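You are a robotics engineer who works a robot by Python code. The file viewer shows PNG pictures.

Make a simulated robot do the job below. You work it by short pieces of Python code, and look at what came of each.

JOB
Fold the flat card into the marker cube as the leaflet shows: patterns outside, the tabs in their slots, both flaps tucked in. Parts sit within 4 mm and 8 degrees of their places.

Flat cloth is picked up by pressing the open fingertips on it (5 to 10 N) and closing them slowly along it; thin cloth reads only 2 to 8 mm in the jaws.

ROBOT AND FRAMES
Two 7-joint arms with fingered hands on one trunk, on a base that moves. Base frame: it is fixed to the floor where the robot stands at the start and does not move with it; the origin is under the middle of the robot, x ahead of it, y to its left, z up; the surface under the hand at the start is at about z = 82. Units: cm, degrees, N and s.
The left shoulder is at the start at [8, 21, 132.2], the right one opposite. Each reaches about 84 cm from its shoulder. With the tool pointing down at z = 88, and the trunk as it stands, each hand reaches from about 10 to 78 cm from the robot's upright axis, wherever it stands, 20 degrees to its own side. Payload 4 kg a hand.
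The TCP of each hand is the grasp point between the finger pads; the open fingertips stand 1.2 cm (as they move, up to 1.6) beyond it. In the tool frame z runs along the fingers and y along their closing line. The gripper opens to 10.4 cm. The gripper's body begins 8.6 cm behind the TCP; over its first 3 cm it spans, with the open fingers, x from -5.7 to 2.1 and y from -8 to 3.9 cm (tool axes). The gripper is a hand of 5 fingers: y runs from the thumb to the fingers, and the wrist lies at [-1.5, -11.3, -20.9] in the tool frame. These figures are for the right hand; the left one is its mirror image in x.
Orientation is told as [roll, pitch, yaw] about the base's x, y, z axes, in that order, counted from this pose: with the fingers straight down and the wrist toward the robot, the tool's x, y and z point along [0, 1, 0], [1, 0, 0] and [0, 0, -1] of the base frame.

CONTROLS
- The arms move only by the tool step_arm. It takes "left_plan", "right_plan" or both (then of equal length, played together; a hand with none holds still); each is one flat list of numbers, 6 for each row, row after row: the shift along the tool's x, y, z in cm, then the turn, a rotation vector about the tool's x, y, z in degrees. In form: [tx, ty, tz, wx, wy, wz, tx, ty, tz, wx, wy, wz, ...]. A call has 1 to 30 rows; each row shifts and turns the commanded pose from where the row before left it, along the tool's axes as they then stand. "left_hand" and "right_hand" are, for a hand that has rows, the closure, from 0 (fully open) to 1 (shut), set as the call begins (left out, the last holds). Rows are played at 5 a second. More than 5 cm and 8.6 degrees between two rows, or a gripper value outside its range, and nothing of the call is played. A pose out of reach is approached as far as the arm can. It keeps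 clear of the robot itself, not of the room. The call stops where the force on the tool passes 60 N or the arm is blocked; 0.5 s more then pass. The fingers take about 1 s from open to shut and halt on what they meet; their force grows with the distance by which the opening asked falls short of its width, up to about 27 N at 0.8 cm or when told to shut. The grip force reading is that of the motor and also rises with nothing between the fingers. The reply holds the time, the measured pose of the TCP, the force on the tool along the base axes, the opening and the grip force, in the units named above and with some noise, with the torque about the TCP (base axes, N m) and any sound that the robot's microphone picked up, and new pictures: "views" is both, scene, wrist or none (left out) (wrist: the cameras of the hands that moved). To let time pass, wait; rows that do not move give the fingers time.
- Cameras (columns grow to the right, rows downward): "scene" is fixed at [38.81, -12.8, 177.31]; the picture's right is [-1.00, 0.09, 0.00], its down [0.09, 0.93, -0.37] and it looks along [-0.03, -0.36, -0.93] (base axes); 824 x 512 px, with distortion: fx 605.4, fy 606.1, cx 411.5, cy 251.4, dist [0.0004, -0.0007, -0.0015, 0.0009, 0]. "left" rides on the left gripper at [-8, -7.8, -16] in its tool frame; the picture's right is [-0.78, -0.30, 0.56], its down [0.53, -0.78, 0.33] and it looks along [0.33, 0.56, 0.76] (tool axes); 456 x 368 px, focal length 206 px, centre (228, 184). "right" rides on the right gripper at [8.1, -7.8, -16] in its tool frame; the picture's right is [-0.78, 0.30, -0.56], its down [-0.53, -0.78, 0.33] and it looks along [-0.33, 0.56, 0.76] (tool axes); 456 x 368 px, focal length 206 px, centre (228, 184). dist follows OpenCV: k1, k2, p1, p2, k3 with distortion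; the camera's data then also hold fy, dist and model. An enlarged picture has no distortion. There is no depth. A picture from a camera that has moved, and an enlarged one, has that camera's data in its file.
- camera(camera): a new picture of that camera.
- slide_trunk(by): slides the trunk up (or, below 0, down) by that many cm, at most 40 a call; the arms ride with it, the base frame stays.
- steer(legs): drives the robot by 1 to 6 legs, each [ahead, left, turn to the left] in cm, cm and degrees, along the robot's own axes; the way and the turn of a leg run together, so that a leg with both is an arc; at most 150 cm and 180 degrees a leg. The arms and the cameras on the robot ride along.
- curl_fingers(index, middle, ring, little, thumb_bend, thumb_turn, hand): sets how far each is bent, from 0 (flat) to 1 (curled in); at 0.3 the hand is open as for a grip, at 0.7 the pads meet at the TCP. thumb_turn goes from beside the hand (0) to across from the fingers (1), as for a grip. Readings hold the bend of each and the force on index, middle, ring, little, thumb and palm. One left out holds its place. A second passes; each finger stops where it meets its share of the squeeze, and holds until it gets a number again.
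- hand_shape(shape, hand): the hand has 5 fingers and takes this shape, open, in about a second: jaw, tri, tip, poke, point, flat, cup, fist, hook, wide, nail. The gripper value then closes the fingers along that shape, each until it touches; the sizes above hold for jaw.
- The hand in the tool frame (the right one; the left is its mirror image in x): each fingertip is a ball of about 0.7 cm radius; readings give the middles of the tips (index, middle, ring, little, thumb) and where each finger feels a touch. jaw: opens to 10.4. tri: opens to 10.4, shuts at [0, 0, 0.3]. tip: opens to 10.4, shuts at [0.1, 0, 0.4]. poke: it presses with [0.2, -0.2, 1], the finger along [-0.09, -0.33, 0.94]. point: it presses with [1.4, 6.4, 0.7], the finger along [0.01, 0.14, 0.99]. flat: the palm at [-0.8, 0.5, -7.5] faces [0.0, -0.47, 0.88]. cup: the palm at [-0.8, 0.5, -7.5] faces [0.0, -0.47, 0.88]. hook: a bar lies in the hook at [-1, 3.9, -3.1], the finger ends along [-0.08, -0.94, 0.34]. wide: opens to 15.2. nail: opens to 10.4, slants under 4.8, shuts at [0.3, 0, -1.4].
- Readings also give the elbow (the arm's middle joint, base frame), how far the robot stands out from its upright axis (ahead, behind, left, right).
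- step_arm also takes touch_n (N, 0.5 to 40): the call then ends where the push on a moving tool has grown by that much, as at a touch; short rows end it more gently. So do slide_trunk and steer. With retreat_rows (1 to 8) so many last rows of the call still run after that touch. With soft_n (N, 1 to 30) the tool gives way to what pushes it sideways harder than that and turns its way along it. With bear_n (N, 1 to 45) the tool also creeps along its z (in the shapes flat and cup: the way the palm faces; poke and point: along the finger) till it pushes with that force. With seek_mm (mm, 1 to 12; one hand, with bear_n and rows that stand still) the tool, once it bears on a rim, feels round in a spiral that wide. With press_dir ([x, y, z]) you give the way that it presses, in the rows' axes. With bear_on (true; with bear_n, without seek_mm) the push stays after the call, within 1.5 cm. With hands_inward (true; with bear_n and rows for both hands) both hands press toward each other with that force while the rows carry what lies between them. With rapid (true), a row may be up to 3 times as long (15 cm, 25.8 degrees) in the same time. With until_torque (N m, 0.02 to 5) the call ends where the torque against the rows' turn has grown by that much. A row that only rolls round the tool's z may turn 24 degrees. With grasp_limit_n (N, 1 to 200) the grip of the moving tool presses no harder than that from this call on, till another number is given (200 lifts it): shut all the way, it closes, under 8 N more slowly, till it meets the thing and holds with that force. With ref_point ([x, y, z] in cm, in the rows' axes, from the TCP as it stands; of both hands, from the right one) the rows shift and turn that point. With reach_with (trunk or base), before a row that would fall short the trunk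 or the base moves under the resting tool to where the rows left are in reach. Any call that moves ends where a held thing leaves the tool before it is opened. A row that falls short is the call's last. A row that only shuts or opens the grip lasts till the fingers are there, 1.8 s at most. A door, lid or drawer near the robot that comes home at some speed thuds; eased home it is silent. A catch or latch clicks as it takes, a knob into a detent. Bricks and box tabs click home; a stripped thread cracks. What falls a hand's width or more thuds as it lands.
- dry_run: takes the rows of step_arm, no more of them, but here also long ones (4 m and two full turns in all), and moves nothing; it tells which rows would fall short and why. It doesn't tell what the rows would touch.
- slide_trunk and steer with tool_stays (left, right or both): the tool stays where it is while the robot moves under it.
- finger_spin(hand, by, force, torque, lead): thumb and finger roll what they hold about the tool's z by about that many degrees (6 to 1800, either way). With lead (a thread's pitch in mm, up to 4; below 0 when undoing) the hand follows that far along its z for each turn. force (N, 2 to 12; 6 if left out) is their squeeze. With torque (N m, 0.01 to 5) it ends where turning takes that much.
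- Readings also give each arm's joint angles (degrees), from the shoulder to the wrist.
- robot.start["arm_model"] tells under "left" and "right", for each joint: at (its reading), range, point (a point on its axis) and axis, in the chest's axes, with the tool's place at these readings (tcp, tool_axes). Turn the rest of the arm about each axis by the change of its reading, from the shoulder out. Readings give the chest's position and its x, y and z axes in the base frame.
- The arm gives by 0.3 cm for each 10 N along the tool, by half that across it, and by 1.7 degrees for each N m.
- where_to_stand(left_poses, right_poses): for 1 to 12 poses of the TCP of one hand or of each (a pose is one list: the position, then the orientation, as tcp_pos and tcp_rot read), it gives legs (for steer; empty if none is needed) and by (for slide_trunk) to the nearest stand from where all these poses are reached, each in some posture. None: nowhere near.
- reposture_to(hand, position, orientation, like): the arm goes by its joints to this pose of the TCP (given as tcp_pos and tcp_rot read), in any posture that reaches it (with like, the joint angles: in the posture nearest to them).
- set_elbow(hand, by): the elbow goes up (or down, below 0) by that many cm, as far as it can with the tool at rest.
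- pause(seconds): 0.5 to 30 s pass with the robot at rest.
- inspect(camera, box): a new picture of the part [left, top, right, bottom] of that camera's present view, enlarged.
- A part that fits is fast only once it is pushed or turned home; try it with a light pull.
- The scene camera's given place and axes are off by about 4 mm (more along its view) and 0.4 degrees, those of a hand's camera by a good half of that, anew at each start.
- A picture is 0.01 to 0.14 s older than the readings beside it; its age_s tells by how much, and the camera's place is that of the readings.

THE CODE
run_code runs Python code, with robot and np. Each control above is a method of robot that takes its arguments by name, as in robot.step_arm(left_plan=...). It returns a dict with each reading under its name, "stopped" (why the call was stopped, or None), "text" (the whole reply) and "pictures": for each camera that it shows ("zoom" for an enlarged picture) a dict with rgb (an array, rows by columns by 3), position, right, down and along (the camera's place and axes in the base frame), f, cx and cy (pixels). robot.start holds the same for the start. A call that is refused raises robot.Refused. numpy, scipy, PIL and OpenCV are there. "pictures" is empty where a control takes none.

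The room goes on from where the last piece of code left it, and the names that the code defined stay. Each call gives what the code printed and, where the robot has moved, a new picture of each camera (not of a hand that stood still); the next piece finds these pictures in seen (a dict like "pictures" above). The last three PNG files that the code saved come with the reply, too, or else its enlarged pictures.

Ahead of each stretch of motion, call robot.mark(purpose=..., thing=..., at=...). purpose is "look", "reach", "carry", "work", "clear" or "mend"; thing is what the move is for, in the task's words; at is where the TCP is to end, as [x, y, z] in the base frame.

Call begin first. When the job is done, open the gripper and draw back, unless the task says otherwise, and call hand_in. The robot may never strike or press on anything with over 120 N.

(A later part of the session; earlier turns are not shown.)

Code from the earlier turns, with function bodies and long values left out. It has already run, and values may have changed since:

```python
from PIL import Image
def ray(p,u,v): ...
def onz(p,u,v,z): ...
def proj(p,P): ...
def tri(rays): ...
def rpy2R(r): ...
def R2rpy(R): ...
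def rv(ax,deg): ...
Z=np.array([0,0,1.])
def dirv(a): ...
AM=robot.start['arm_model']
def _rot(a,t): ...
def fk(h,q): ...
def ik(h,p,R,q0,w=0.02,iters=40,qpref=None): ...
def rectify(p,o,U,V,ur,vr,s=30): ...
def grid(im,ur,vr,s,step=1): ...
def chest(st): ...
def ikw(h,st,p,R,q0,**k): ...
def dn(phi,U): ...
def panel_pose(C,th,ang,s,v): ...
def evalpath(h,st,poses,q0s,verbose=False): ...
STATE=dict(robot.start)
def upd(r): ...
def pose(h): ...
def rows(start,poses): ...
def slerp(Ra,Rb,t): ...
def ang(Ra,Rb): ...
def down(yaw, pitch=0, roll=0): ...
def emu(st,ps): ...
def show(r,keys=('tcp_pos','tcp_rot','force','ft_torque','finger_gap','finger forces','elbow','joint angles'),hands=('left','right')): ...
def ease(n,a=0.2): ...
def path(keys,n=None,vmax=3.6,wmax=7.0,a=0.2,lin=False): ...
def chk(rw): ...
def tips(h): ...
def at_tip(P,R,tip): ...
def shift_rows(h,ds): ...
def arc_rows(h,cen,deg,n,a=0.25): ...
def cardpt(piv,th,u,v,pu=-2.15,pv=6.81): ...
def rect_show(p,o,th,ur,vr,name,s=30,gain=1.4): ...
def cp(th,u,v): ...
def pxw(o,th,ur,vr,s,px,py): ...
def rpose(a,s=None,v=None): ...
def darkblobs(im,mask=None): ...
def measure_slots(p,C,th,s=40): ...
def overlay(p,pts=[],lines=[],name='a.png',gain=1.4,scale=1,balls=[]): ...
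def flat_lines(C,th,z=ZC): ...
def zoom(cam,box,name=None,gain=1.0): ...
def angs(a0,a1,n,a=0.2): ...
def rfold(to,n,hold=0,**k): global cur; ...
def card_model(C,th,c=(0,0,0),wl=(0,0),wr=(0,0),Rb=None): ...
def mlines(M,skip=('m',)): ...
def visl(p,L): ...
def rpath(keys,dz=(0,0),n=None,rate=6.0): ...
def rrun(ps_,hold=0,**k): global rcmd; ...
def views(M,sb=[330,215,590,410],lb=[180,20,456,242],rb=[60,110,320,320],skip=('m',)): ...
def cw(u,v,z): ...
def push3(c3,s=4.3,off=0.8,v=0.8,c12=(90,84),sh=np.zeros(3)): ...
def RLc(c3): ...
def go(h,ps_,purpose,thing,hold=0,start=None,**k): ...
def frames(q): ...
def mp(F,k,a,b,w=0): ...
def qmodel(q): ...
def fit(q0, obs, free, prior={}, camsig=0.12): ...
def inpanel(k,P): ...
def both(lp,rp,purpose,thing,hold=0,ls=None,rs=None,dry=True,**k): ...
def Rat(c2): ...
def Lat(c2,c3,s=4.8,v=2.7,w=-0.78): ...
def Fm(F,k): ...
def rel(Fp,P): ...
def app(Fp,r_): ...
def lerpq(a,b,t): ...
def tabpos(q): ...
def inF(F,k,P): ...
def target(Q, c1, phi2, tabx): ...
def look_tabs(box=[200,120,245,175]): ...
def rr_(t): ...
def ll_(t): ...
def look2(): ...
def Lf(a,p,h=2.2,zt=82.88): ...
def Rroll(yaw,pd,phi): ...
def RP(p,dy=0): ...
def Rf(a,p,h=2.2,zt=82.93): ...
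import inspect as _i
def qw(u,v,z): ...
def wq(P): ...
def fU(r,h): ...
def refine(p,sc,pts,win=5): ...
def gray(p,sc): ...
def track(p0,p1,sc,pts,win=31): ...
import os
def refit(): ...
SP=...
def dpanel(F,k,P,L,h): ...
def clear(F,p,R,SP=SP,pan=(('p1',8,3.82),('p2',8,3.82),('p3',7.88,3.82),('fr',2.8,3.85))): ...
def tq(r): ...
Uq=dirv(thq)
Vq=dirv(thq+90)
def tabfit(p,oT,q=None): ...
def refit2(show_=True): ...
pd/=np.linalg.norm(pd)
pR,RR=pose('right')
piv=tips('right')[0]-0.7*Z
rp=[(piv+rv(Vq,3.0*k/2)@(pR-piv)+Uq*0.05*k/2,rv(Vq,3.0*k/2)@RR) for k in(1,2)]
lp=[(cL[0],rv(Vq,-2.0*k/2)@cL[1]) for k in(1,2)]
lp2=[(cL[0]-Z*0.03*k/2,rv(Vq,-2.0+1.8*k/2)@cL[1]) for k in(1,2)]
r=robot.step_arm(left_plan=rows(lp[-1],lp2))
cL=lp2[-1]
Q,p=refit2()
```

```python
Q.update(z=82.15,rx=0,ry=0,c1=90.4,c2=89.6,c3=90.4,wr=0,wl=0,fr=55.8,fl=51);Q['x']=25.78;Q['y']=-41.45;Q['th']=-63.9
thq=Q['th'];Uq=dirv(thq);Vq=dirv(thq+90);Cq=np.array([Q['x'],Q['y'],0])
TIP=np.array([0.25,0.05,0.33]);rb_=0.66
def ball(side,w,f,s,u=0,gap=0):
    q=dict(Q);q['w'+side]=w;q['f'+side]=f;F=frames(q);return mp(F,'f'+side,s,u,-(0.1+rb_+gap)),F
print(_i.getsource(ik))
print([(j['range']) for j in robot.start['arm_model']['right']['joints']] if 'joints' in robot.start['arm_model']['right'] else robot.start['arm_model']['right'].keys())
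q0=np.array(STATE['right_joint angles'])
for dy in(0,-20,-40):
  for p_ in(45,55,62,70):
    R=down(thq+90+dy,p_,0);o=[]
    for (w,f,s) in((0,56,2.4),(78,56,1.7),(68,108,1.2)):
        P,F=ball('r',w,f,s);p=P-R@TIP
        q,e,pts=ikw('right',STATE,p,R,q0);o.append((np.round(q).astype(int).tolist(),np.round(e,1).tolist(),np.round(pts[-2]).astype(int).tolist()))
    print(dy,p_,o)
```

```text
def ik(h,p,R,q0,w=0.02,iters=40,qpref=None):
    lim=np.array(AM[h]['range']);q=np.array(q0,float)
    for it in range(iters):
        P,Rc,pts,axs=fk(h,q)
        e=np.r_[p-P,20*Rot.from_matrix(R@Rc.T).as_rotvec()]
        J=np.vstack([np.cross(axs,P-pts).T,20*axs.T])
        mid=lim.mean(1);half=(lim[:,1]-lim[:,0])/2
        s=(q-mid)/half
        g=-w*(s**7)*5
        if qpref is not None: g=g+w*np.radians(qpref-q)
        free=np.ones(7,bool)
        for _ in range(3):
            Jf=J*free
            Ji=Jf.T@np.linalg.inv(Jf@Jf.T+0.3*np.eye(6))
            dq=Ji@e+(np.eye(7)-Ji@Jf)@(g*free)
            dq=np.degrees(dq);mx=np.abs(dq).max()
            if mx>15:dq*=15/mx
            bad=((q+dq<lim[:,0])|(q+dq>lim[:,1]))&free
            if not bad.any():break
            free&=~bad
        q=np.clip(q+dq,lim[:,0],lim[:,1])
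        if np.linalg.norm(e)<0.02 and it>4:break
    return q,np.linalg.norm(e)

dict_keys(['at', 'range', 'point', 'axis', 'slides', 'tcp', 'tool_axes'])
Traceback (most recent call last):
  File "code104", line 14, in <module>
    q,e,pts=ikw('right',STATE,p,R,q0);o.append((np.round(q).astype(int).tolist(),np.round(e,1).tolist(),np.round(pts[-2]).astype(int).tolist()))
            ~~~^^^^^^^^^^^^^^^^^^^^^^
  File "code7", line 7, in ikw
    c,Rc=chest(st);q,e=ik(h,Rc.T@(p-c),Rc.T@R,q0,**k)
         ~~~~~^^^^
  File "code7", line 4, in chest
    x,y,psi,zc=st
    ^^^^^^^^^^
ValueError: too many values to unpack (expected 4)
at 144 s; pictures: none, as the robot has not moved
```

```python
print(AM['right']['range'],AM['left']['range'])
ST=(13.95,3.7,-60.9,121.2)
for dy in(0,-20,-40):
  for p_ in(45,55,62,70):
    R=down(thq+90+dy,p_,0);o=[]
    for (w,f,s) in((0,56,2.4),(78,56,1.7),(68,108,1.2)):
        P,F=ball('r',w,f,s);p=P-R@TIP
        q,e,pts=ikw('right',ST,p,R,q0);o.append((np.round(q).astype(int).tolist(),np.round(e,1).tolist(),np.round(pts[-2]).astype(int).tolist()))
    print(dy,p_,o)
```

```text
[[-107.0, 107.0], [-66.0, 124.0], [-147.0, 147.0], [2.0, 147.0], [-164.0, 164.0], [-115.0, 115.0], [-172.0, 172.0]] [[-107.0, 107.0], [-66.0, 124.0], [-147.0, 147.0], [2.0, 147.0], [-164.0, 164.0], [-115.0, 115.0], [-172.0, 172.0]]
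0 45 [([46, 39, -25, 37, 90, -114, -111], 0.0, [-6, -59, 91]), ([42, 30, -26, 67, 95, -106, -88], 0.0, [1, -55, 98]), ([43, 30, -26, 64, 95, -107, -91], 0.0, [1, -56, 97])]
0 55 [([47, 46, -49, 21, 117, -114, -121], 0.0, [-7, -60, 87]), ([42, 30, -25, 59, 103, -108, -93], 0.0, [1, -56, 94]), ([42, 30, -25, 55, 102, -109, -96], 0.0, [0, -56, 93])]
0 62 [([51, 51, -94, 21, 161, -110, -127], 1.3, [-8, -58, 85]), ([41, 30, -24, 53, 108, -109, -97], 0.0, [0, -56, 91]), ([41, 31, -24, 48, 107, -111, -100], 0.0, [0, -56, 90])]
0 70 [([56, 46, -81, 27, 151, -108, -122], 3.5, [-8, -56, 84]), ([39, 31, -24, 45, 115, -112, -101], 0.0, [1, -56, 88]), ([39, 32, -24, 40, 114, -114, -104], 0.0, [0, -56, 87])]
-20 45 [([53, 23, -17, 60, 86, -103, -100], 0.0, [-9, -52, 91]), ([47, 15, -20, 85, 88, -95, -82], 0.0, [-1, -48, 98]), ([47, 15, -20, 82, 88, -96, -84], 0.0, [-2, -48, 97])]
-20 55 [([52, 24, -17, 50, 94, -106, -107], 0.0, [-10, -52, 87]), ([47, 13, -19, 78, 97, -96, -89], 0.0, [-2, -48, 94]), ([48, 14, -19, 75, 96, -97, -91], 0.0, [-3, -48, 93])]
-20 62 [([52, 26, -17, 41, 100, -109, -111], 0.0, [-10, -52, 84]), ([47, 13, -19, 73, 103, -97, -93], 0.0, [-2, -48, 91]), ([48, 14, -19, 70, 103, -98, -96], 0.0, [-3, -48, 90])]
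-20 70 [([49, 30, -17, 29, 107, -113, -118], 0.0, [-10, -52, 80]), ([46, 14, -19, 66, 110, -98, -99], 0.0, [-2, -48, 88]), ([47, 15, -19, 62, 110, -100, -101], 0.0, [-3, -48, 87])]
-40 45 [([55, 7, -11, 78, 83, -90, -95], 0.0, [-9, -44, 91]), ([48, -1, -17, 101, 80, -80, -78], 0.0, [-2, -40, 98]), ([49, -1, -16, 98, 80, -81, -81], 0.0, [-2, -40, 97])]
-40 55 [([56, 8, -10, 70, 93, -93, -103], 0.0, [-10, -43, 87]), ([49, -3, -15, 95, 91, -81, -89], 0.0, [-2, -40, 94]), ([50, -2, -15, 92, 91, -82, -91], 0.0, [-3, -40, 93])]
-40 62 [([55, 9, -10, 63, 99, -96, -108], 0.0, [-10, -43, 84]), ([50, -3, -15, 89, 99, -82, -95], 0.0, [-3, -40, 91]), ([50, -3, -15, 86, 99, -84, -97], 0.0, [-3, -40, 90])]
-40 70 [([55, 11, -11, 53, 107, -99, -114], 0.0, [-10, -43, 80]), ([50, -3, -16, 83, 108, -84, -103], 0.0, [-2, -40, 88]), ([50, -2, -15, 79, 108, -86, -104], 0.0, [-3, -40, 87])]
at 144 s; pictures: none, as the robot has not moved
```

```python
SP['tip']=((0.25,0.05,0.33),0.66)
for k in('DIP','PIP','prox'):
    c,r_=SP[k];SP[k]=((c[0],c[1]-{'DIP':0.45,'PIP':0.3,'prox':0.15}[k],c[2]),r_)
SP['heel']=((-1.5,-5,-12),3.5)
def RW(p): return down(thq+90-20,p,0)
pR,RR=pose('right');F=frames(Q)
P0,_=ball('r',0,56,2.2,gap=0.5)
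keys=[(pR,RR),at_tip(qw(2.3,-4.9,84.6),slerp(RR,RW(42),0.08),TIP),at_tip(qw(1.3,-9.3,87.0),slerp(RR,RW(42),0.5),TIP),at_tip(qw(0.2,-13.9,86.4),slerp(RR,RW(42),0.9),TIP),at_tip(qw(0,-14.75,84.5),RW(43),TIP),at_tip(P0,RW(43),TIP)]
ps=path(keys,12,vmax=2.2)
print(chk(rows((pR,RR),ps)))
for p,R in ps:
    c=clear(F,p,R);print(wq(p+R@TIP),min((v,k) for k,v in c.items() if k not in('wrist',)),c['wrist'])
d=robot.dry_run(right_plan=rows((pR,RR),ps));print(d['text'])
```

```text
(12, np.float64(1.66), np.float64(5.33))
[ 2.69 -3.72 83.3 ] ((0.27, 'p3'), 'DIP') (6.61, 'tab')
[ 2.41 -4.54 84.28] ((0.99, 'p3'), 'DIP') (7.41, 'tab')
[ 2.07 -5.71 85.26] ((1.95, 'p3'), 'tip') (7.99, 'tab')
[ 1.79 -6.97 86.17] ((2.99, 'fr'), 'tMCP') (8.47, 'tab')
[ 1.52 -8.29 86.83] ((3.22, 'fr'), 'tMCP') (8.74, 'tab')
[ 1.22 -9.64 86.99] ((3.52, 'fr'), 'tIP') (8.58, 'tab')
[  0.86 -11.17  86.91] ((2.47, 'fr'), 'tip') (8.23, 'tab')
[  0.49 -12.69  86.71] ((1.57, 'fr'), 'tip') (7.84, 'tab')
[  0.21 -13.87  86.41] ((1.27, 'fr'), 'tip') (7.4, 'tab')
[  0.02 -14.69  84.96] ((0.72, 'fr'), 'tip') (5.59, 'tab')
[ -0.01 -14.46  83.77] ((0.6, 'fr'), 'tip') (4.31, 'tab')
[  0.   -13.99  83.27] ((0.36, 'fr'), 'DIP') (3.81, 'tab')
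every row is in reach
right fingertips at the last pose, as now bent (base frame): [[13.5, -47.6, 82.9], [9.7, -49.1, 86.2], [9.2, -50.8, 86.6], [8.7, -52.1, 86.9], [10.1, -47.6, 85.8]]
at 144 s; pictures: scene
```

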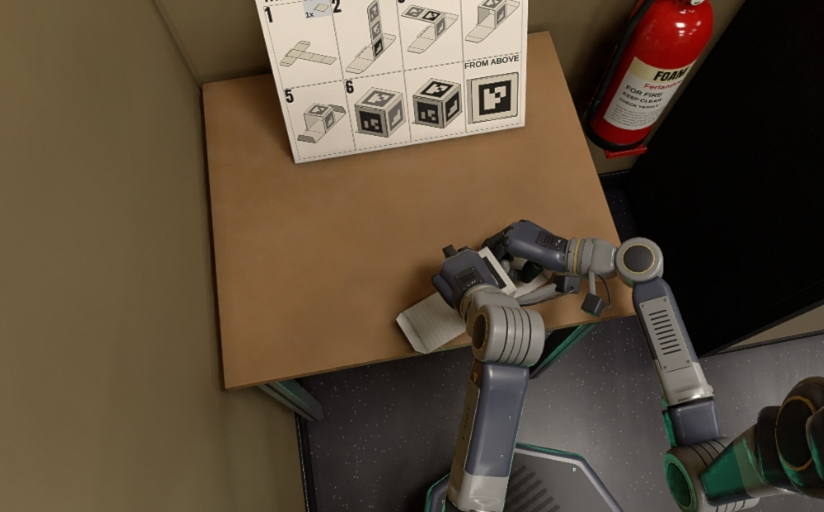

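```python
keys=[(pR,RR),at_tip(qw(2.2,-4.9,84.8),slerp(RR,RW(42),0.08),TIP),at_tip(qw(1.3,-9.3,87.2),slerp(RR,RW(42),0.5),TIP),at_tip(qw(0.2,-14.0,86.7),slerp(RR,RW(42),0.9),TIP),at_tip(qw(0,-15.0,84.9),RW(43),TIP),at_tip(qw(0,-14.6,83.6),RW(43),TIP)]
ps=path(keys,12,vmax=2.2)
r=go('right',ps,'reach','right wing')
print(wq(tips('right')[0]),fU(r,'right'),fU(r,'left'),tq(r))
pa,pb,pc=views(qmodel(Q),[400,200,640,380],[200,80,440,300],[100,100,320,320])
```

```text
t 146.8 stopped None {"right joints allow a turn about the tool's z of": [240.0, -90.0], 'robot x, y, heading': [13.74, 3.46, -60.9], 'chest position': [13.87, 3.68, 121.14]}
  left {'tcp_pos': [26.78, -40.85, 88.31], 'tcp_rot': [-6.9, -0.5, -69.4], 'force': [-0.3, -0.3, 5.1], 'ft_torque': [-0.02, 0.02, 0.04], 'finger_gap': 7.56, 'finger forces': [6.3, 4.3, 0.1, 0.0, 10.4, 0.0], 'elbow': [34.03, -3.84, 93.58], 'joint angles': [-41.6, 25.5, -3.7, 91.9, -15.4, -83.1, 36.4]}
  right {'tcp_pos': [12.63, -48.26, 83.42], 'tcp_rot': [0.5, -42.8, 5.7], 'force': [0.5, 0.0, 0.7], 'ft_torque': [-0.02, -0.03, 0.0], 'finger_gap': 0.0, 'finger forces': [0.1, 0.0, 0.0, 0.0, 0.0, 0.0], 'elbow': [-4.76, -22.2, 93.02], 'joint angles': [52.0, 23.2, -15.1, 60.3, 83.5, -104.1, -99.8]}
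  aim [ 12.44 -48.15  83.81] rot err 0.42 tip [ 12.87 -48.05  83.28] [0.18, 0.1, 0.28] None None
[  0.25 -14.5   83.28] [0.22 0.45 0.7 ] [ 0.14 -0.4   5.1 ] [-0.03 -0.01  0.04]
at 147 s; pictures: scene, right, a.png, b.png, c.png
```

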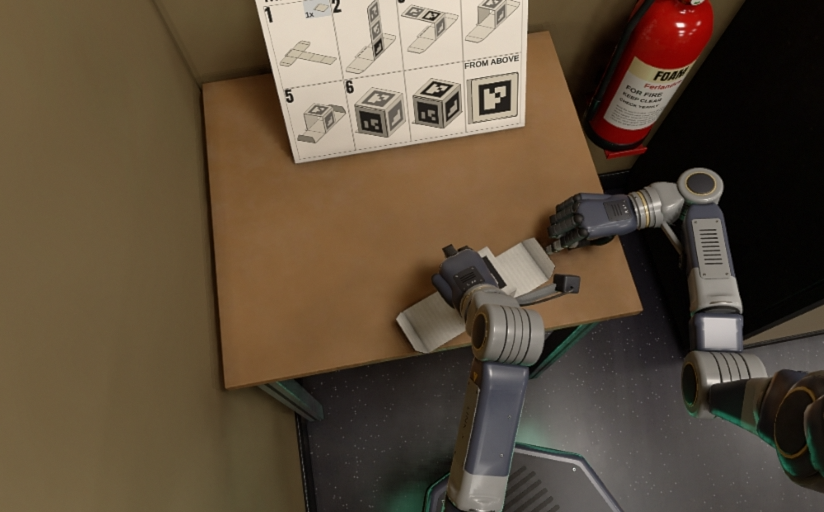

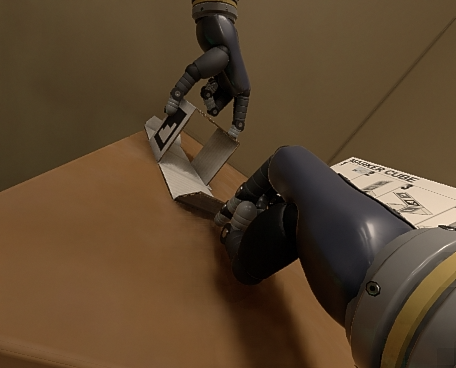

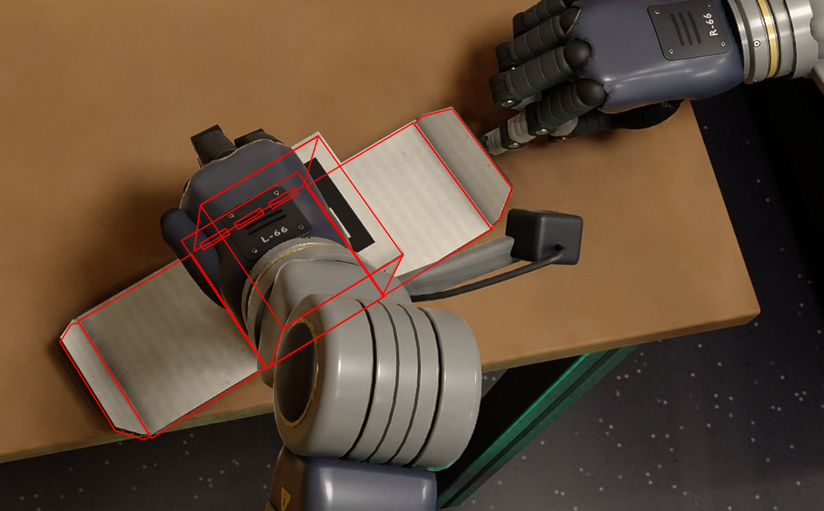

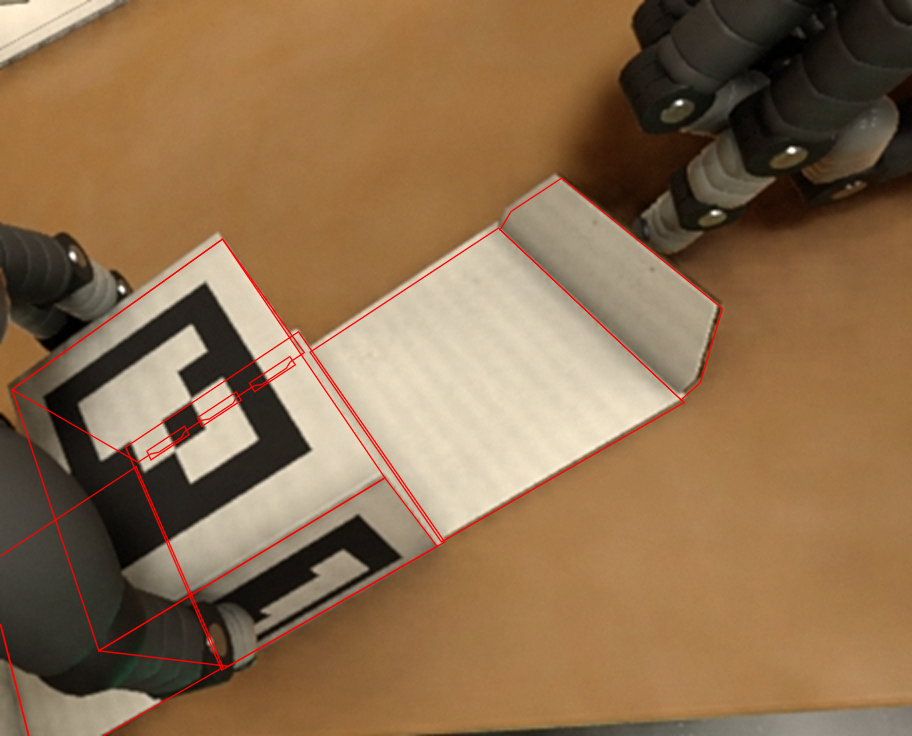

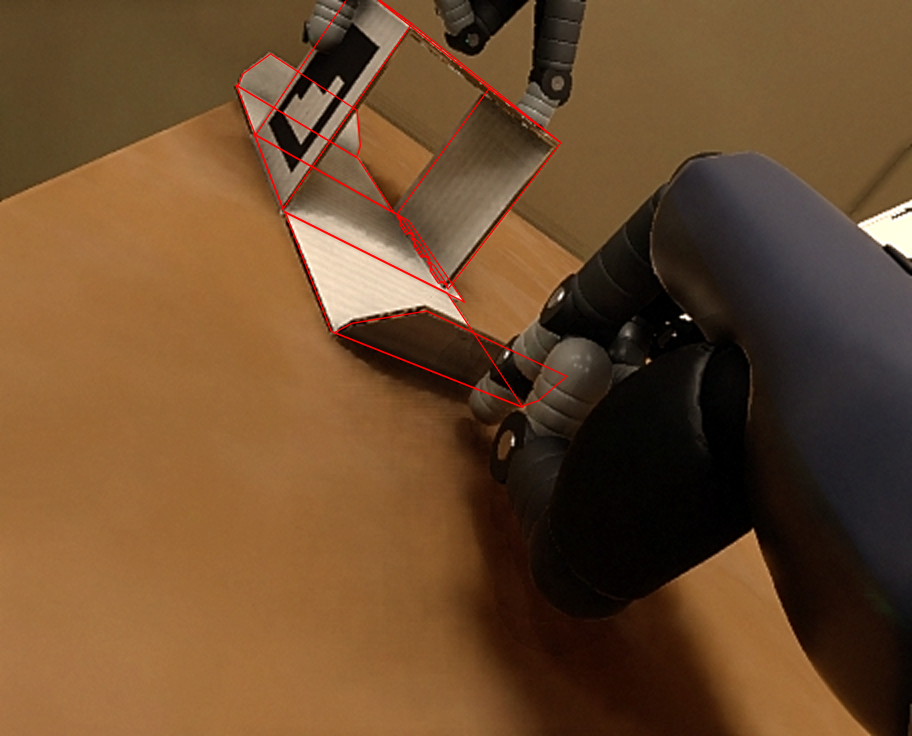

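```python
ps=[]
for w in(0,5,14,26,39,52,63,72,76):
    k=w/76;P,F=ball('r',w,56,2.05-0.25*k);R=RW(43+19*min(1,max(0,(w-3)/70)));ps.append(at_tip(P,R,TIP))
    c=clear(F,*ps[-1],pan=(('p1',8,3.82),('p2',8,3.82),('p3',7.88,3.82),('fr',2.8,3.85),('wr',7.72,3.95)));print(w,wq(P),min((v,k) for k,v in c.items() if k not in('wrist','tip','DIP')),c['DIP'],c['wrist'])
print(chk(rows(pose('right'),ps)))
d=robot.dry_run(right_plan=rows(pose('right'),ps));print(d['text'][:200])
if 'every row' in d['text']:
    r=go('right',ps,'work','right wing')
    print(wq(tips('right')[0]),fU(r,'right'),fU(r,'left'),tq(r))
    q=dict(Q);q.update(wr=76,fr=56)
    pa,pb,pc=views(qmodel(q),[440,215,560,305],[230,120,350,216],[140,150,280,290])
```

```text
0 [ -0.   -13.5   83.42] ((1.38, 'tab'), 'tMCP') (0.07, 'fr') (3.96, 'tab')
5 [ -0.   -13.34  84.23] ((1.77, 'fr'), 'tIP') (0.14, 'fr') (4.55, 'tab')
14 [  0.   -12.89  85.64] ((1.96, 'fr'), 'tIP') (0.31, 'fr') (4.98, 'tab')
26 [ -0.   -11.96  87.37] ((2.21, 'fr'), 'tIP') (0.56, 'fr') (5.39, 'tab')
39 [ -0.   -10.59  88.99] ((2.42, 'fr'), 'tIP') (0.86, 'fr') (5.55, 'tab')
52 [ 0.   -8.9  90.26] ((2.42, 'fr'), 'tIP') (1.15, 'fr') (5.34, 'tab')
63 [ 0.   -7.28 91.01] ((2.23, 'fr'), 'tIP') (1.39, 'fr') (4.84, 'tab')
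72 [-0.   -5.87 91.39] ((1.96, 'fr'), 'tIP') (1.55, 'fr') (4.2, 'tab')
76 [-0.   -5.23 91.49] ((1.83, 'fr'), 'tIP') (1.6, 'fr') (4.18, 'tab')
(9, np.float64(2.1), np.float64(3.53))
every row is in reach
right fingertips at the last pose, as now bent (base frame): [[21.0, -43.7, 91.4], [16.5, -45.3, 93.4], [15.9, -46.9, 93.5], [15.3, -48.2, 93.6], [17.0, -43.7, 93.2]]
t 149.1 stopped None {"right joints allow a turn about the tool's z of": [230.0, -100.0], 'robot x, y, heading': [13.74, 3.46, -60.9], 'chest position': [13.89, 3.7, 121.14]}
  left {'tcp_pos': [26.77, -40.86, 88.3], 'tcp_rot': [-6.9, -0.5, -69.4], 'force': [0.4, 0.1, 5.5], 'ft_torque': [0.0, 0.01, 0.03], 'finger_gap': 7.56, 'finger forces': [6.3, 4.2, 0.1, 0.1, 10.5, 0.0], 'elbow': [34.03, -3.84, 93.58], 'joint angles': [-41.6, 25.6, -3.7, 91.8, -15.4, -83.0, 36.4]}
  right {'tcp_pos': [20.81, -44.04, 91.43], 'tcp_rot': [-0.1, -62.0, 6.2], 'force': [0.9, -0.3, -0.1], 'ft_torque': [0.0, -0.01, -0.03], 'finger_gap': 0.0, 'finger forces': [0.0, 0.0, 0.1, 0.0, 0.0, 0.0], 'elbow': [-2.08, -17.75, 91.5], 'joint angles': [42.9, 12.8, -12.7, 73.3, 101.3, -98.2, -93.1]}
  aim [ 20.8  -44.03  91.6 ] rot err 0.05 tip [ 21.07 -43.84  91.3 ] [0.17, 0.02, 0.31] None None
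[ 0.08 -5.28 91.3 ] [ 0.67  0.68 -0.1 ] [0.09 0.4  5.5 ] [-0.01  0.    0.03]
at 149 s; pictures: scene, right, a.png, b.png, c.png
```

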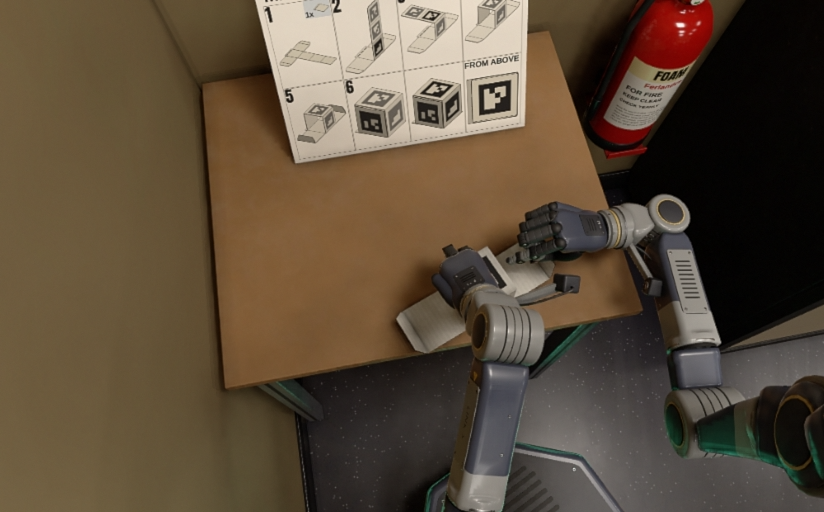

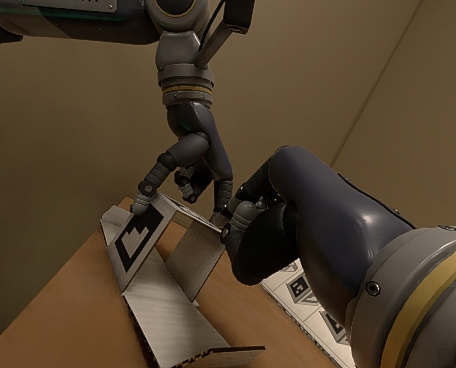

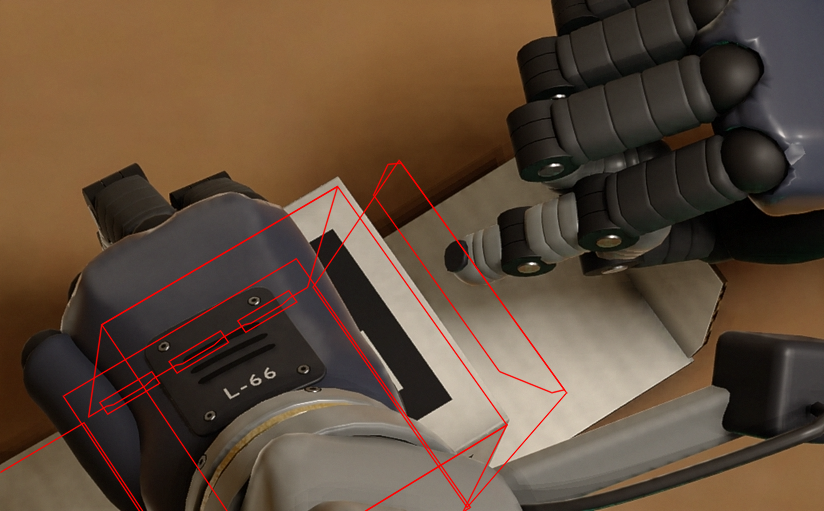

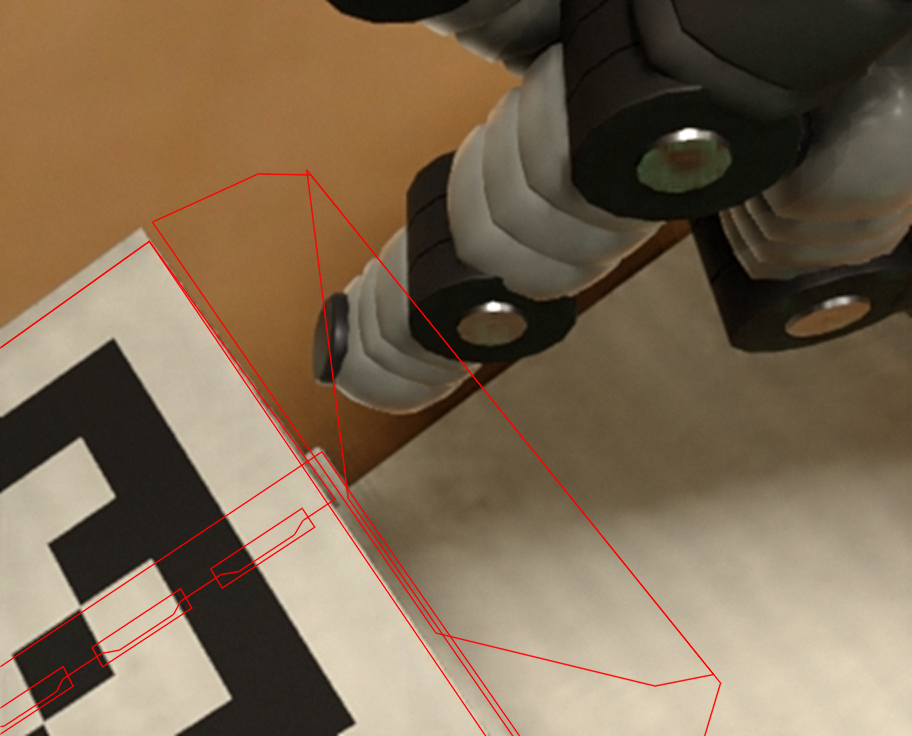

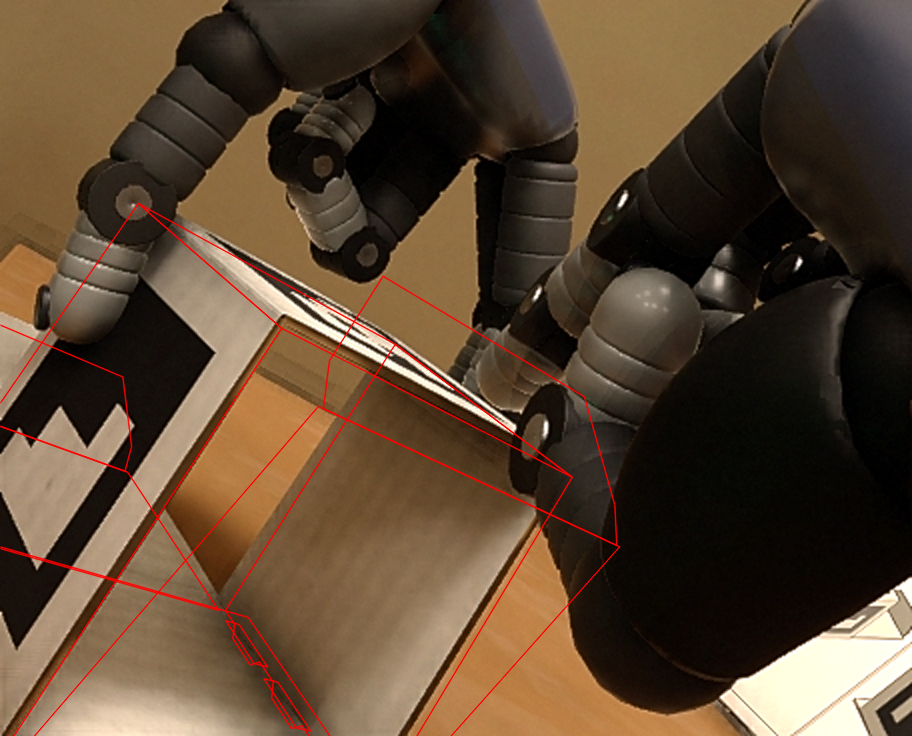

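```python
pa,pb,pc=views(None,[450,200,610,330],[230,80,430,260],[90,230,290,368])
```

```text
at 149 s; pictures: a.png, b.png, c.png
```

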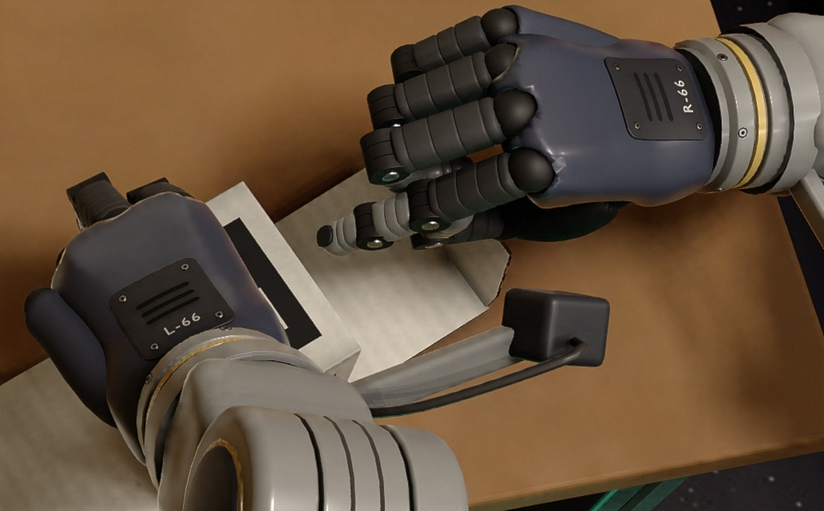

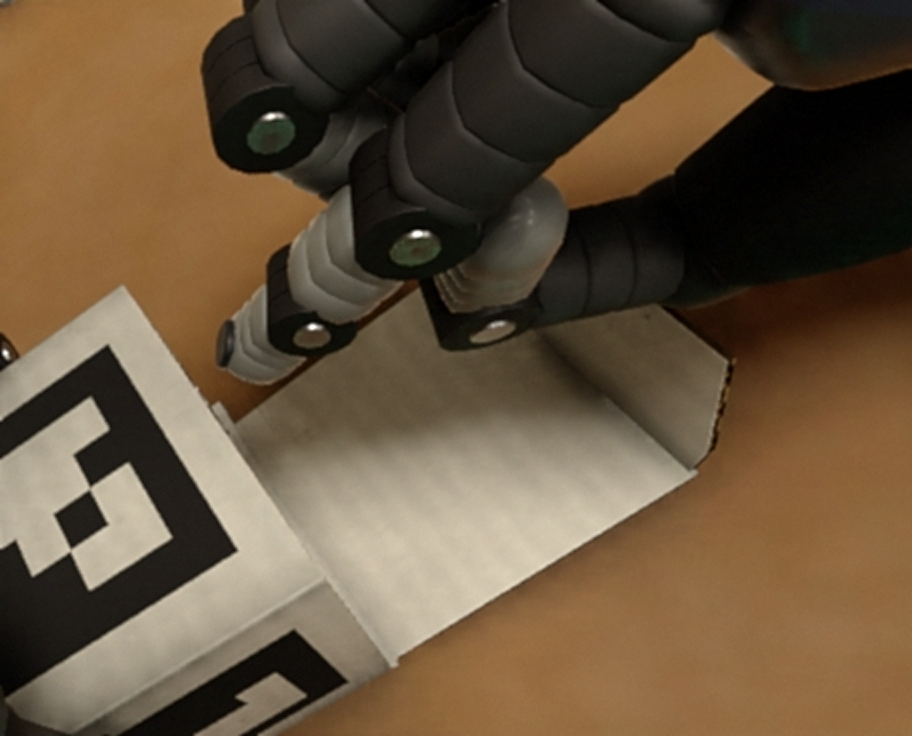

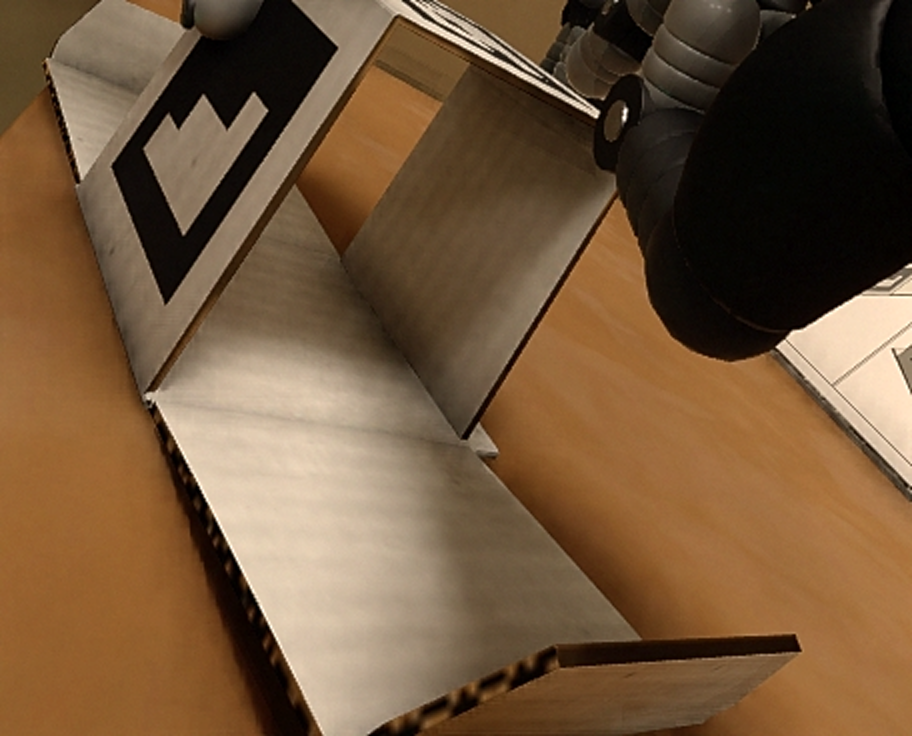

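```python
oR=[('p1',6.8,-2.8,-0.1,338,41),('p1',1.2,-2.8,-0.1,165,305),('p1',1.2,2.8,-0.1,111,166),('wr',0,-3.95,0.1,156,401),('wr',0,3.95,0.1,474,450),('fr',2.8,-2.92,0.1,555,645),('fr',2.8,2.92,0.1,795,634),('fr',2.8,2.92,-0.1,801,650),('wl',7.72,-3.95,0.1,48,59)]
oL=[('p2',6.8,-2.8,-0.1,108,345),('p2',1.2,-2.8,-0.1,238,551),('p1',6.8,-2.8,-0.1,295,629),('p1',1.2,-2.8,-0.1,348,682),('wr',0,-3.95,0.1,398,660),('wr',0,3.95,0.1,236,425),('wr',7.72,-3.95,0.1,696,471),('fr',2.8,-2.92,0.1,728,360)]
oS=[('p2',6.8,-2.8,-0.1,239,217),('p2',1.2,-2.8,-0.1,321,335),('wr',7.72,-3.95,0.1,489,308),('fr',2.8,-2.92,0.1,509,253)]
q0=dict(Q);q0['wr']=5
q=fit(q0,[(pa,1,oS),(pb,2,oL),(pc,2,oR)],['x','y','z','th','c1','c2','wr','fr'],{'z':(82.15,0.1)})
```

```text
{'x': 25.78, 'y': -41.48, 'z': 82.28, 'th': -64.03, 'c1': 90.51, 'c2': 88.94, 'wr': 6.13, 'fr': 58.94}
res [0.05, 0.03, 0.05, 0.06, 0.05, 0.02, 0.01, 0.03, 0.07, 0.06, 0.1, 0.05, 0.12, 0.04, 0.07, 0.07, 0.09, 0.01, 0.06, 0.06, 0.1] cam [ 0.06  0.08 -0.1   0.06  0.02 -0.01 -0.13 -0.11 -0.05]
at 149 s; pictures: none, as the robot has not moved
```

```python
Q.update(wr=6.1,fr=59,x=25.78,y=-41.47,th=-64.0);thq=Q['th'];Uq=dirv(thq);Vq=dirv(thq+90);Cq=np.array([Q['x'],Q['y'],0])
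robot.mark(purpose='reach',thing='right wing',at=[float(x) for x in pose('right')[0]])
r=robot.curl_fingers(index=0.56,thumb_bend=0.56,thumb_turn=0.98,hand='right');show(r,hands=('right',))
print(r['right_bend'],r['right_fingertips'],r['right_shape'],[list(map(float,wq(t))) for t in tips('right')])
pa=zoom('scene',[470,215,570,290]);overlay(pa,name='a.png',gain=2,balls=[tips('right')[i] for i in(0,4)])
pb=zoom('left',[250,70,400,200]);overlay(pb,name='b.png',gain=2,scale=2,balls=[tips('right')[i] for i in(0,4)])
pc=zoom('right',[170,150,310,280]);overlay(pc,name='c.png',gain=2.2,scale=2,balls=[tips('right')[i] for i in(0,4)])
```

```text
t 151.1 stopped None {'robot x, y, heading': [13.74, 3.46, -60.9], 'chest position': [13.89, 3.69, 121.14]}
  right {'tcp_pos': [20.74, -43.95, 91.55], 'tcp_rot': [0.0, -62.0, 6.2], 'force': [-0.4, -0.1, 0.3], 'ft_torque': [0.02, -0.05, 0.01], 'finger_gap': 2.09, 'finger forces': [0.0, 0.1, 0.1, 0.0, 0.0, 0.0], 'elbow': [-2.06, -17.6, 91.38], 'joint angles': [42.8, 12.6, -12.7, 73.6, 101.3, -98.1, -93.0]}
[0.56, 0.93, 0.95, 0.96, 0.54, 0.99] [[0.63, 2.17, 0.73], [-0.92, -0.41, -4.66], [-2.55, -0.73, -5.54], [-3.69, -0.84, -6.19], [0.51, -1.34, -0.46]] fingers [[-0.01, -3.84, 93.12], [-0.57, -9.98, 93.38], [0.65, -11.41, 93.51], [1.51, -12.38, 93.71], [-0.81, -6.42, 90.58]]
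at 151 s; pictures: scene, right, a.png, b.png, c.png
```

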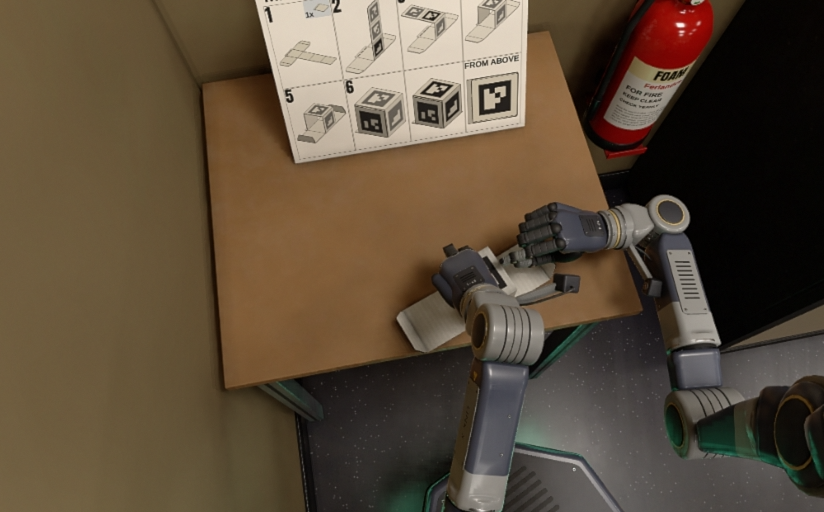

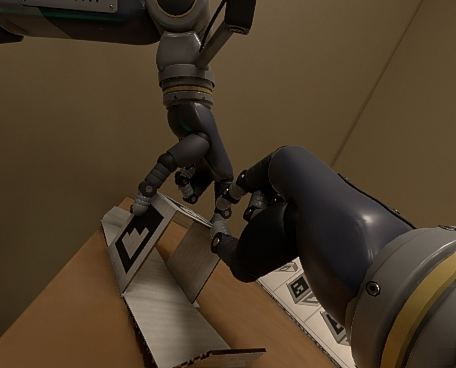

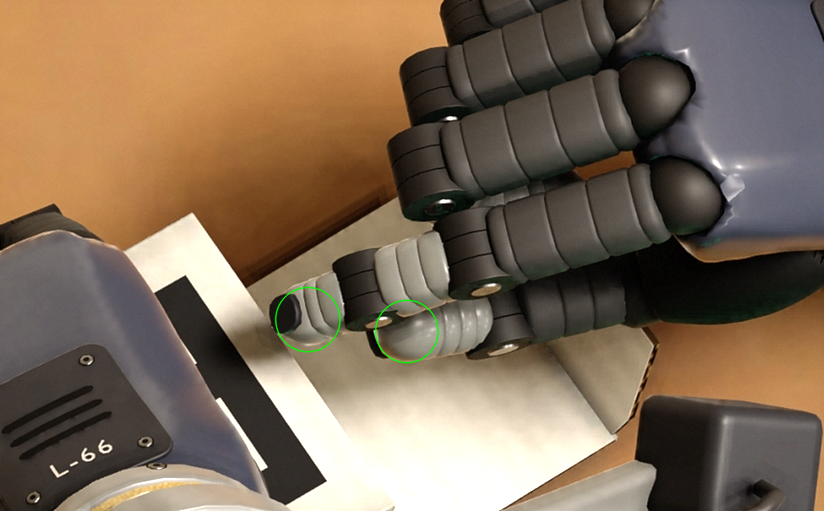

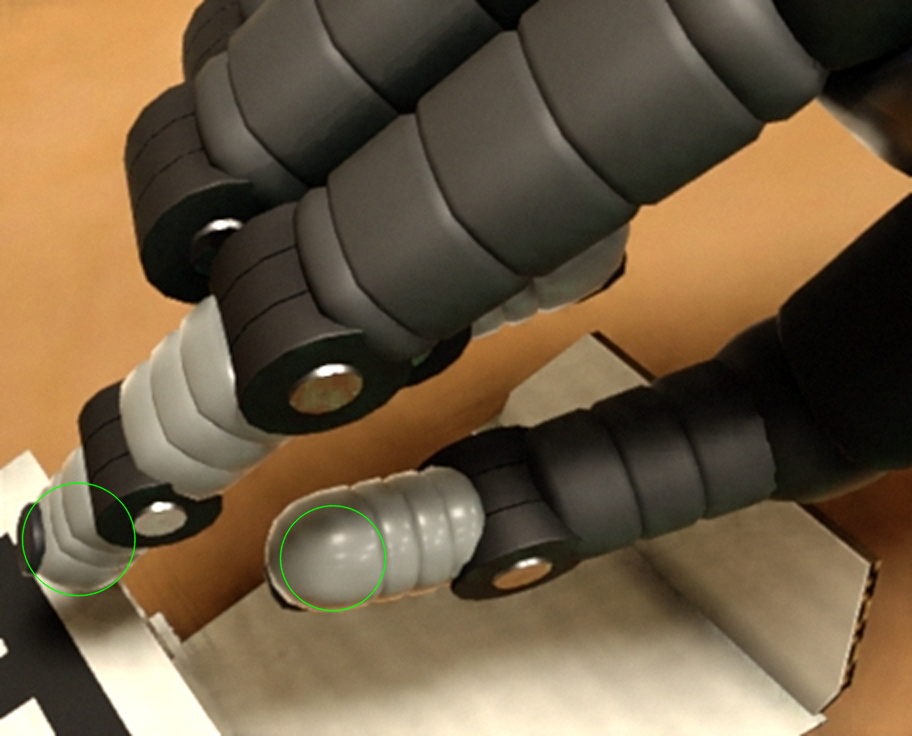

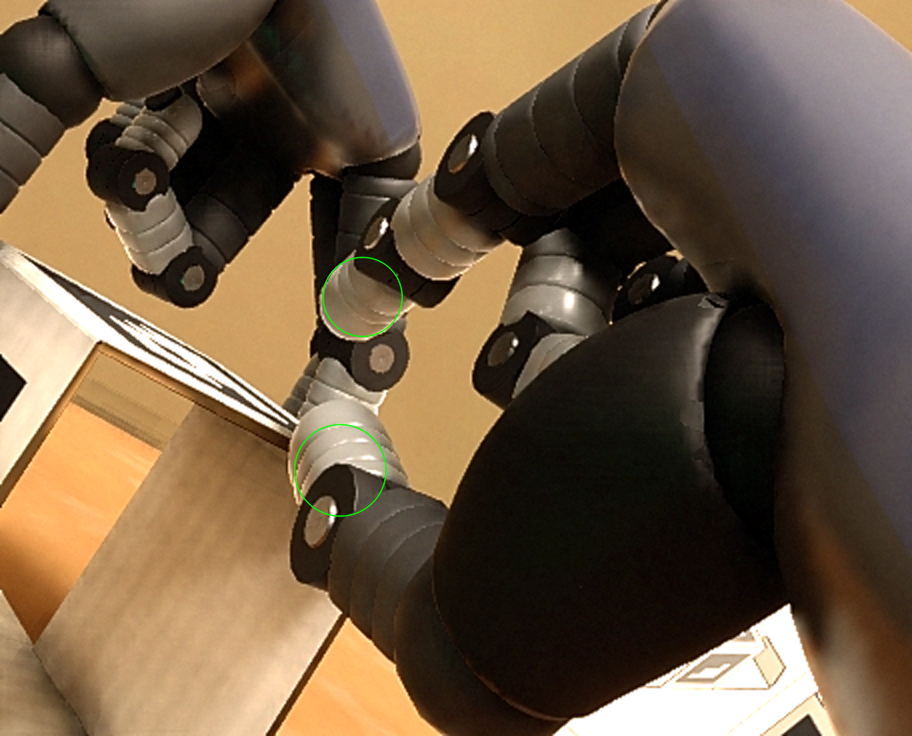

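```python
def RW(p): return down(thq+90-15,p,0)
pR,RR=pose('right')
ps=path([(pR,RR),(qw(0,-12.3,89.8),RW(42))],5)
r=go('right',ps,'reach','right wing')
r=robot.hand_shape(shape='tip',hand='right');show(r,hands=('right',));print(r['right_fingertips'],[list(map(float,wq(t))) for t in tips('right')])
TH=np.array([0,-2.8,0.8])
ps=path([pose('right'),at_tip(qw(-0.4,-14.6,85.6),RW(39),TH),at_tip(qw(-0.4,-13.7,83.7),RW(37),TH)],5)
print(chk(rows(pose('right'),ps)),[list(map(float,wq(p+R@TH))) for p,R in ps])
```

```text
t 152.6 stopped None {"right joints allow a turn about the tool's z of": [160.0, -100.0], 'robot x, y, heading': [13.74, 3.46, -60.9], 'chest position': [13.87, 3.66, 121.13]}
  left {'tcp_pos': [26.75, -40.86, 88.28], 'tcp_rot': [-6.9, -0.4, -69.5], 'force': [1.0, 0.9, 5.5], 'ft_torque': [0.06, 0.03, -0.01], 'finger_gap': 7.52, 'finger forces': [6.4, 4.1, 0.0, 0.2, 10.5, 0.0], 'elbow': [34.03, -3.84, 93.58], 'joint angles': [-41.5, 25.6, -3.7, 91.8, -15.2, -83.1, 36.2]}
  right {'tcp_pos': [14.56, -46.72, 89.71], 'tcp_rot': [-0.1, -41.9, 11.0], 'force': [-0.6, 0.8, 0.1], 'ft_torque': [-0.03, 0.04, 0.01], 'finger_gap': 3.76, 'finger forces': [0.0, 0.0, 0.1, 0.0, 0.1, 0.0], 'elbow': [-4.75, -22.63, 92.95], 'joint angles': [50.4, 23.7, -17.0, 72.8, 86.9, -106.6, -87.6]}
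  aim [ 14.72 -46.86  89.8 ] rot err 0.14 tip [ 16.6  -45.74  91.19] [0.57, 2.62, 0.36] None None
t 153.5 stopped None {'robot x, y, heading': [13.74, 3.46, -60.9], 'chest position': [13.88, 3.67, 121.13]}
  right {'tcp_pos': [14.58, -46.68, 89.73], 'tcp_rot': [0.0, -41.9, 10.9], 'force': [0.7, 0.0, 0.2], 'ft_torque': [-0.01, -0.02, 0.02], 'finger_gap': 9.74, 'finger forces': [0.0, 0.0, 0.0, 0.0, 0.0, 0.1], 'elbow': [-4.75, -22.63, 92.95], 'joint angles': [50.4, 23.7, -17.0, 73.0, 86.9, -106.6, -87.5]}
[[-0.02, 5.75, 0.25], [-0.92, -0.41, -4.66], [-2.55, -0.73, -5.54], [-3.57, -0.95, -6.22], [0.08, -5.79, 0.21]] [[0.95, -8.06, 93.38], [-0.23, -15.89, 92.92], [1.13, -17.11, 93.37], [1.95, -17.97, 93.73], [-1.39, -16.35, 85.71]]
(5, np.float64(0.95), np.float64(1.46)) [[-0.52, -14.24, 86.71], [-0.41, -14.56, 85.87], [-0.39, -14.54, 85.04], [-0.38, -14.14, 84.22], [-0.4, -13.7, 83.7]]
at 154 s; pictures: scene, right
```

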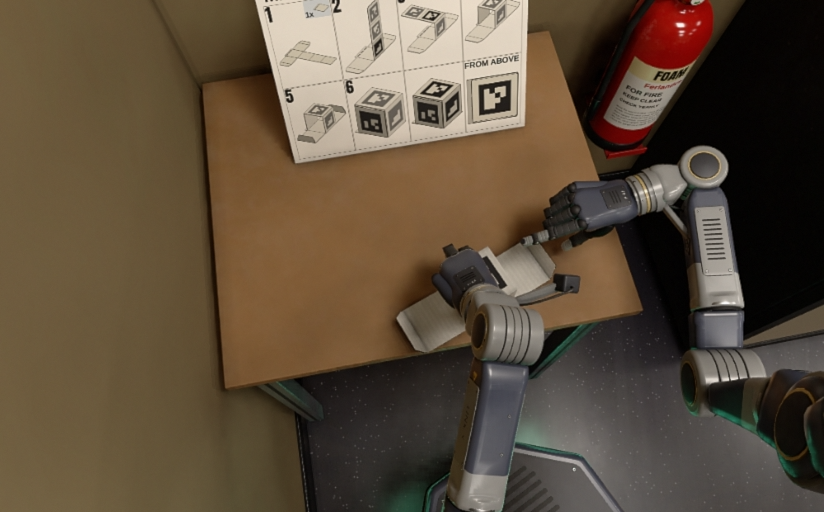

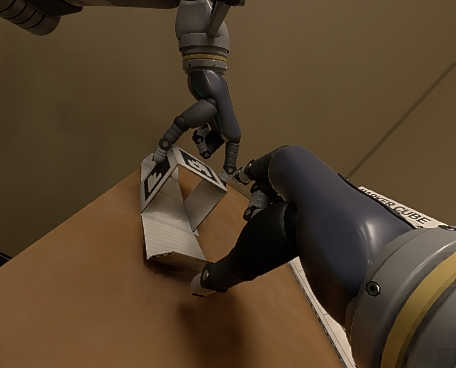

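```python
r=go('right',ps,'reach','right wing',right_hand=0.6,hold=1)
print(r['right_fingertips'],r['right_bend'],[list(map(float,wq(t))) for t in tips('right')])
pa=zoom('scene',[500,205,620,295]);overlay(pa,name='a.png',gain=2,balls=[tips('right')[i] for i in(0,4)],lines=mlines(qmodel(Q),('m',)))
pb=zoom('left',[280,80,456,230]);overlay(pb,name='b.png',gain=2,scale=2,balls=[tips('right')[i] for i in(0,4)])
pc=zoom('right',[130,150,310,300]);overlay(pc,name='c.png',gain=2.2,scale=2,balls=[tips('right')[i] for i in(0,4)],lines=mlines(qmodel(Q),('m',)))
```

```text
t 155.2 stopped None {"right joints allow a turn about the tool's z of": [170.0, -100.0], 'robot x, y, heading': [13.74, 3.46, -60.9], 'chest position': [13.88, 3.67, 121.13]}
  left {'tcp_pos': [26.75, -40.86, 88.28], 'tcp_rot': [-6.9, -0.4, -69.5], 'force': [1.2, 0.6, 5.8], 'ft_torque': [0.03, 0.04, -0.05], 'finger_gap': 7.52, 'finger forces': [6.4, 4.2, 0.1, 0.1, 10.5, 0.0], 'elbow': [34.03, -3.84, 93.58], 'joint angles': [-41.5, 25.6, -3.7, 91.8, -15.2, -83.1, 36.2]}
  right {'tcp_pos': [15.0, -46.94, 86.08], 'tcp_rot': [-0.4, -37.3, 11.1], 'force': [-0.6, 0.0, 0.4], 'ft_torque': [0.02, 0.0, 0.01], 'finger_gap': 3.82, 'finger forces': [0.0, 0.0, 0.0, 0.1, 0.0, 0.1], 'elbow': [-4.2, -22.64, 92.89], 'joint angles': [49.5, 22.9, -18.5, 70.3, 81.4, -103.9, -92.1]}
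  aim [ 15.01 -46.78  86.02] rot err 0.46 tip [ 16.96 -46.41  87.23] [0.14, 2.31, 0.31] None None
[[0.14, 2.31, 0.31], [-0.91, -0.4, -4.83], [-2.5, -0.75, -5.58], [-3.55, -0.83, -6.21], [-0.03, -2.54, 0.3]] [0.57, 0.93, 0.95, 0.96, 0.56, 1.0] [[0.58, -10.09, 87.23], [0.2, -15.45, 89.68], [1.54, -16.57, 90.08], [2.44, -17.28, 90.54], [-0.25, -13.87, 84.3]]
at 155 s; pictures: scene, right, a.png, b.png, c.png
```

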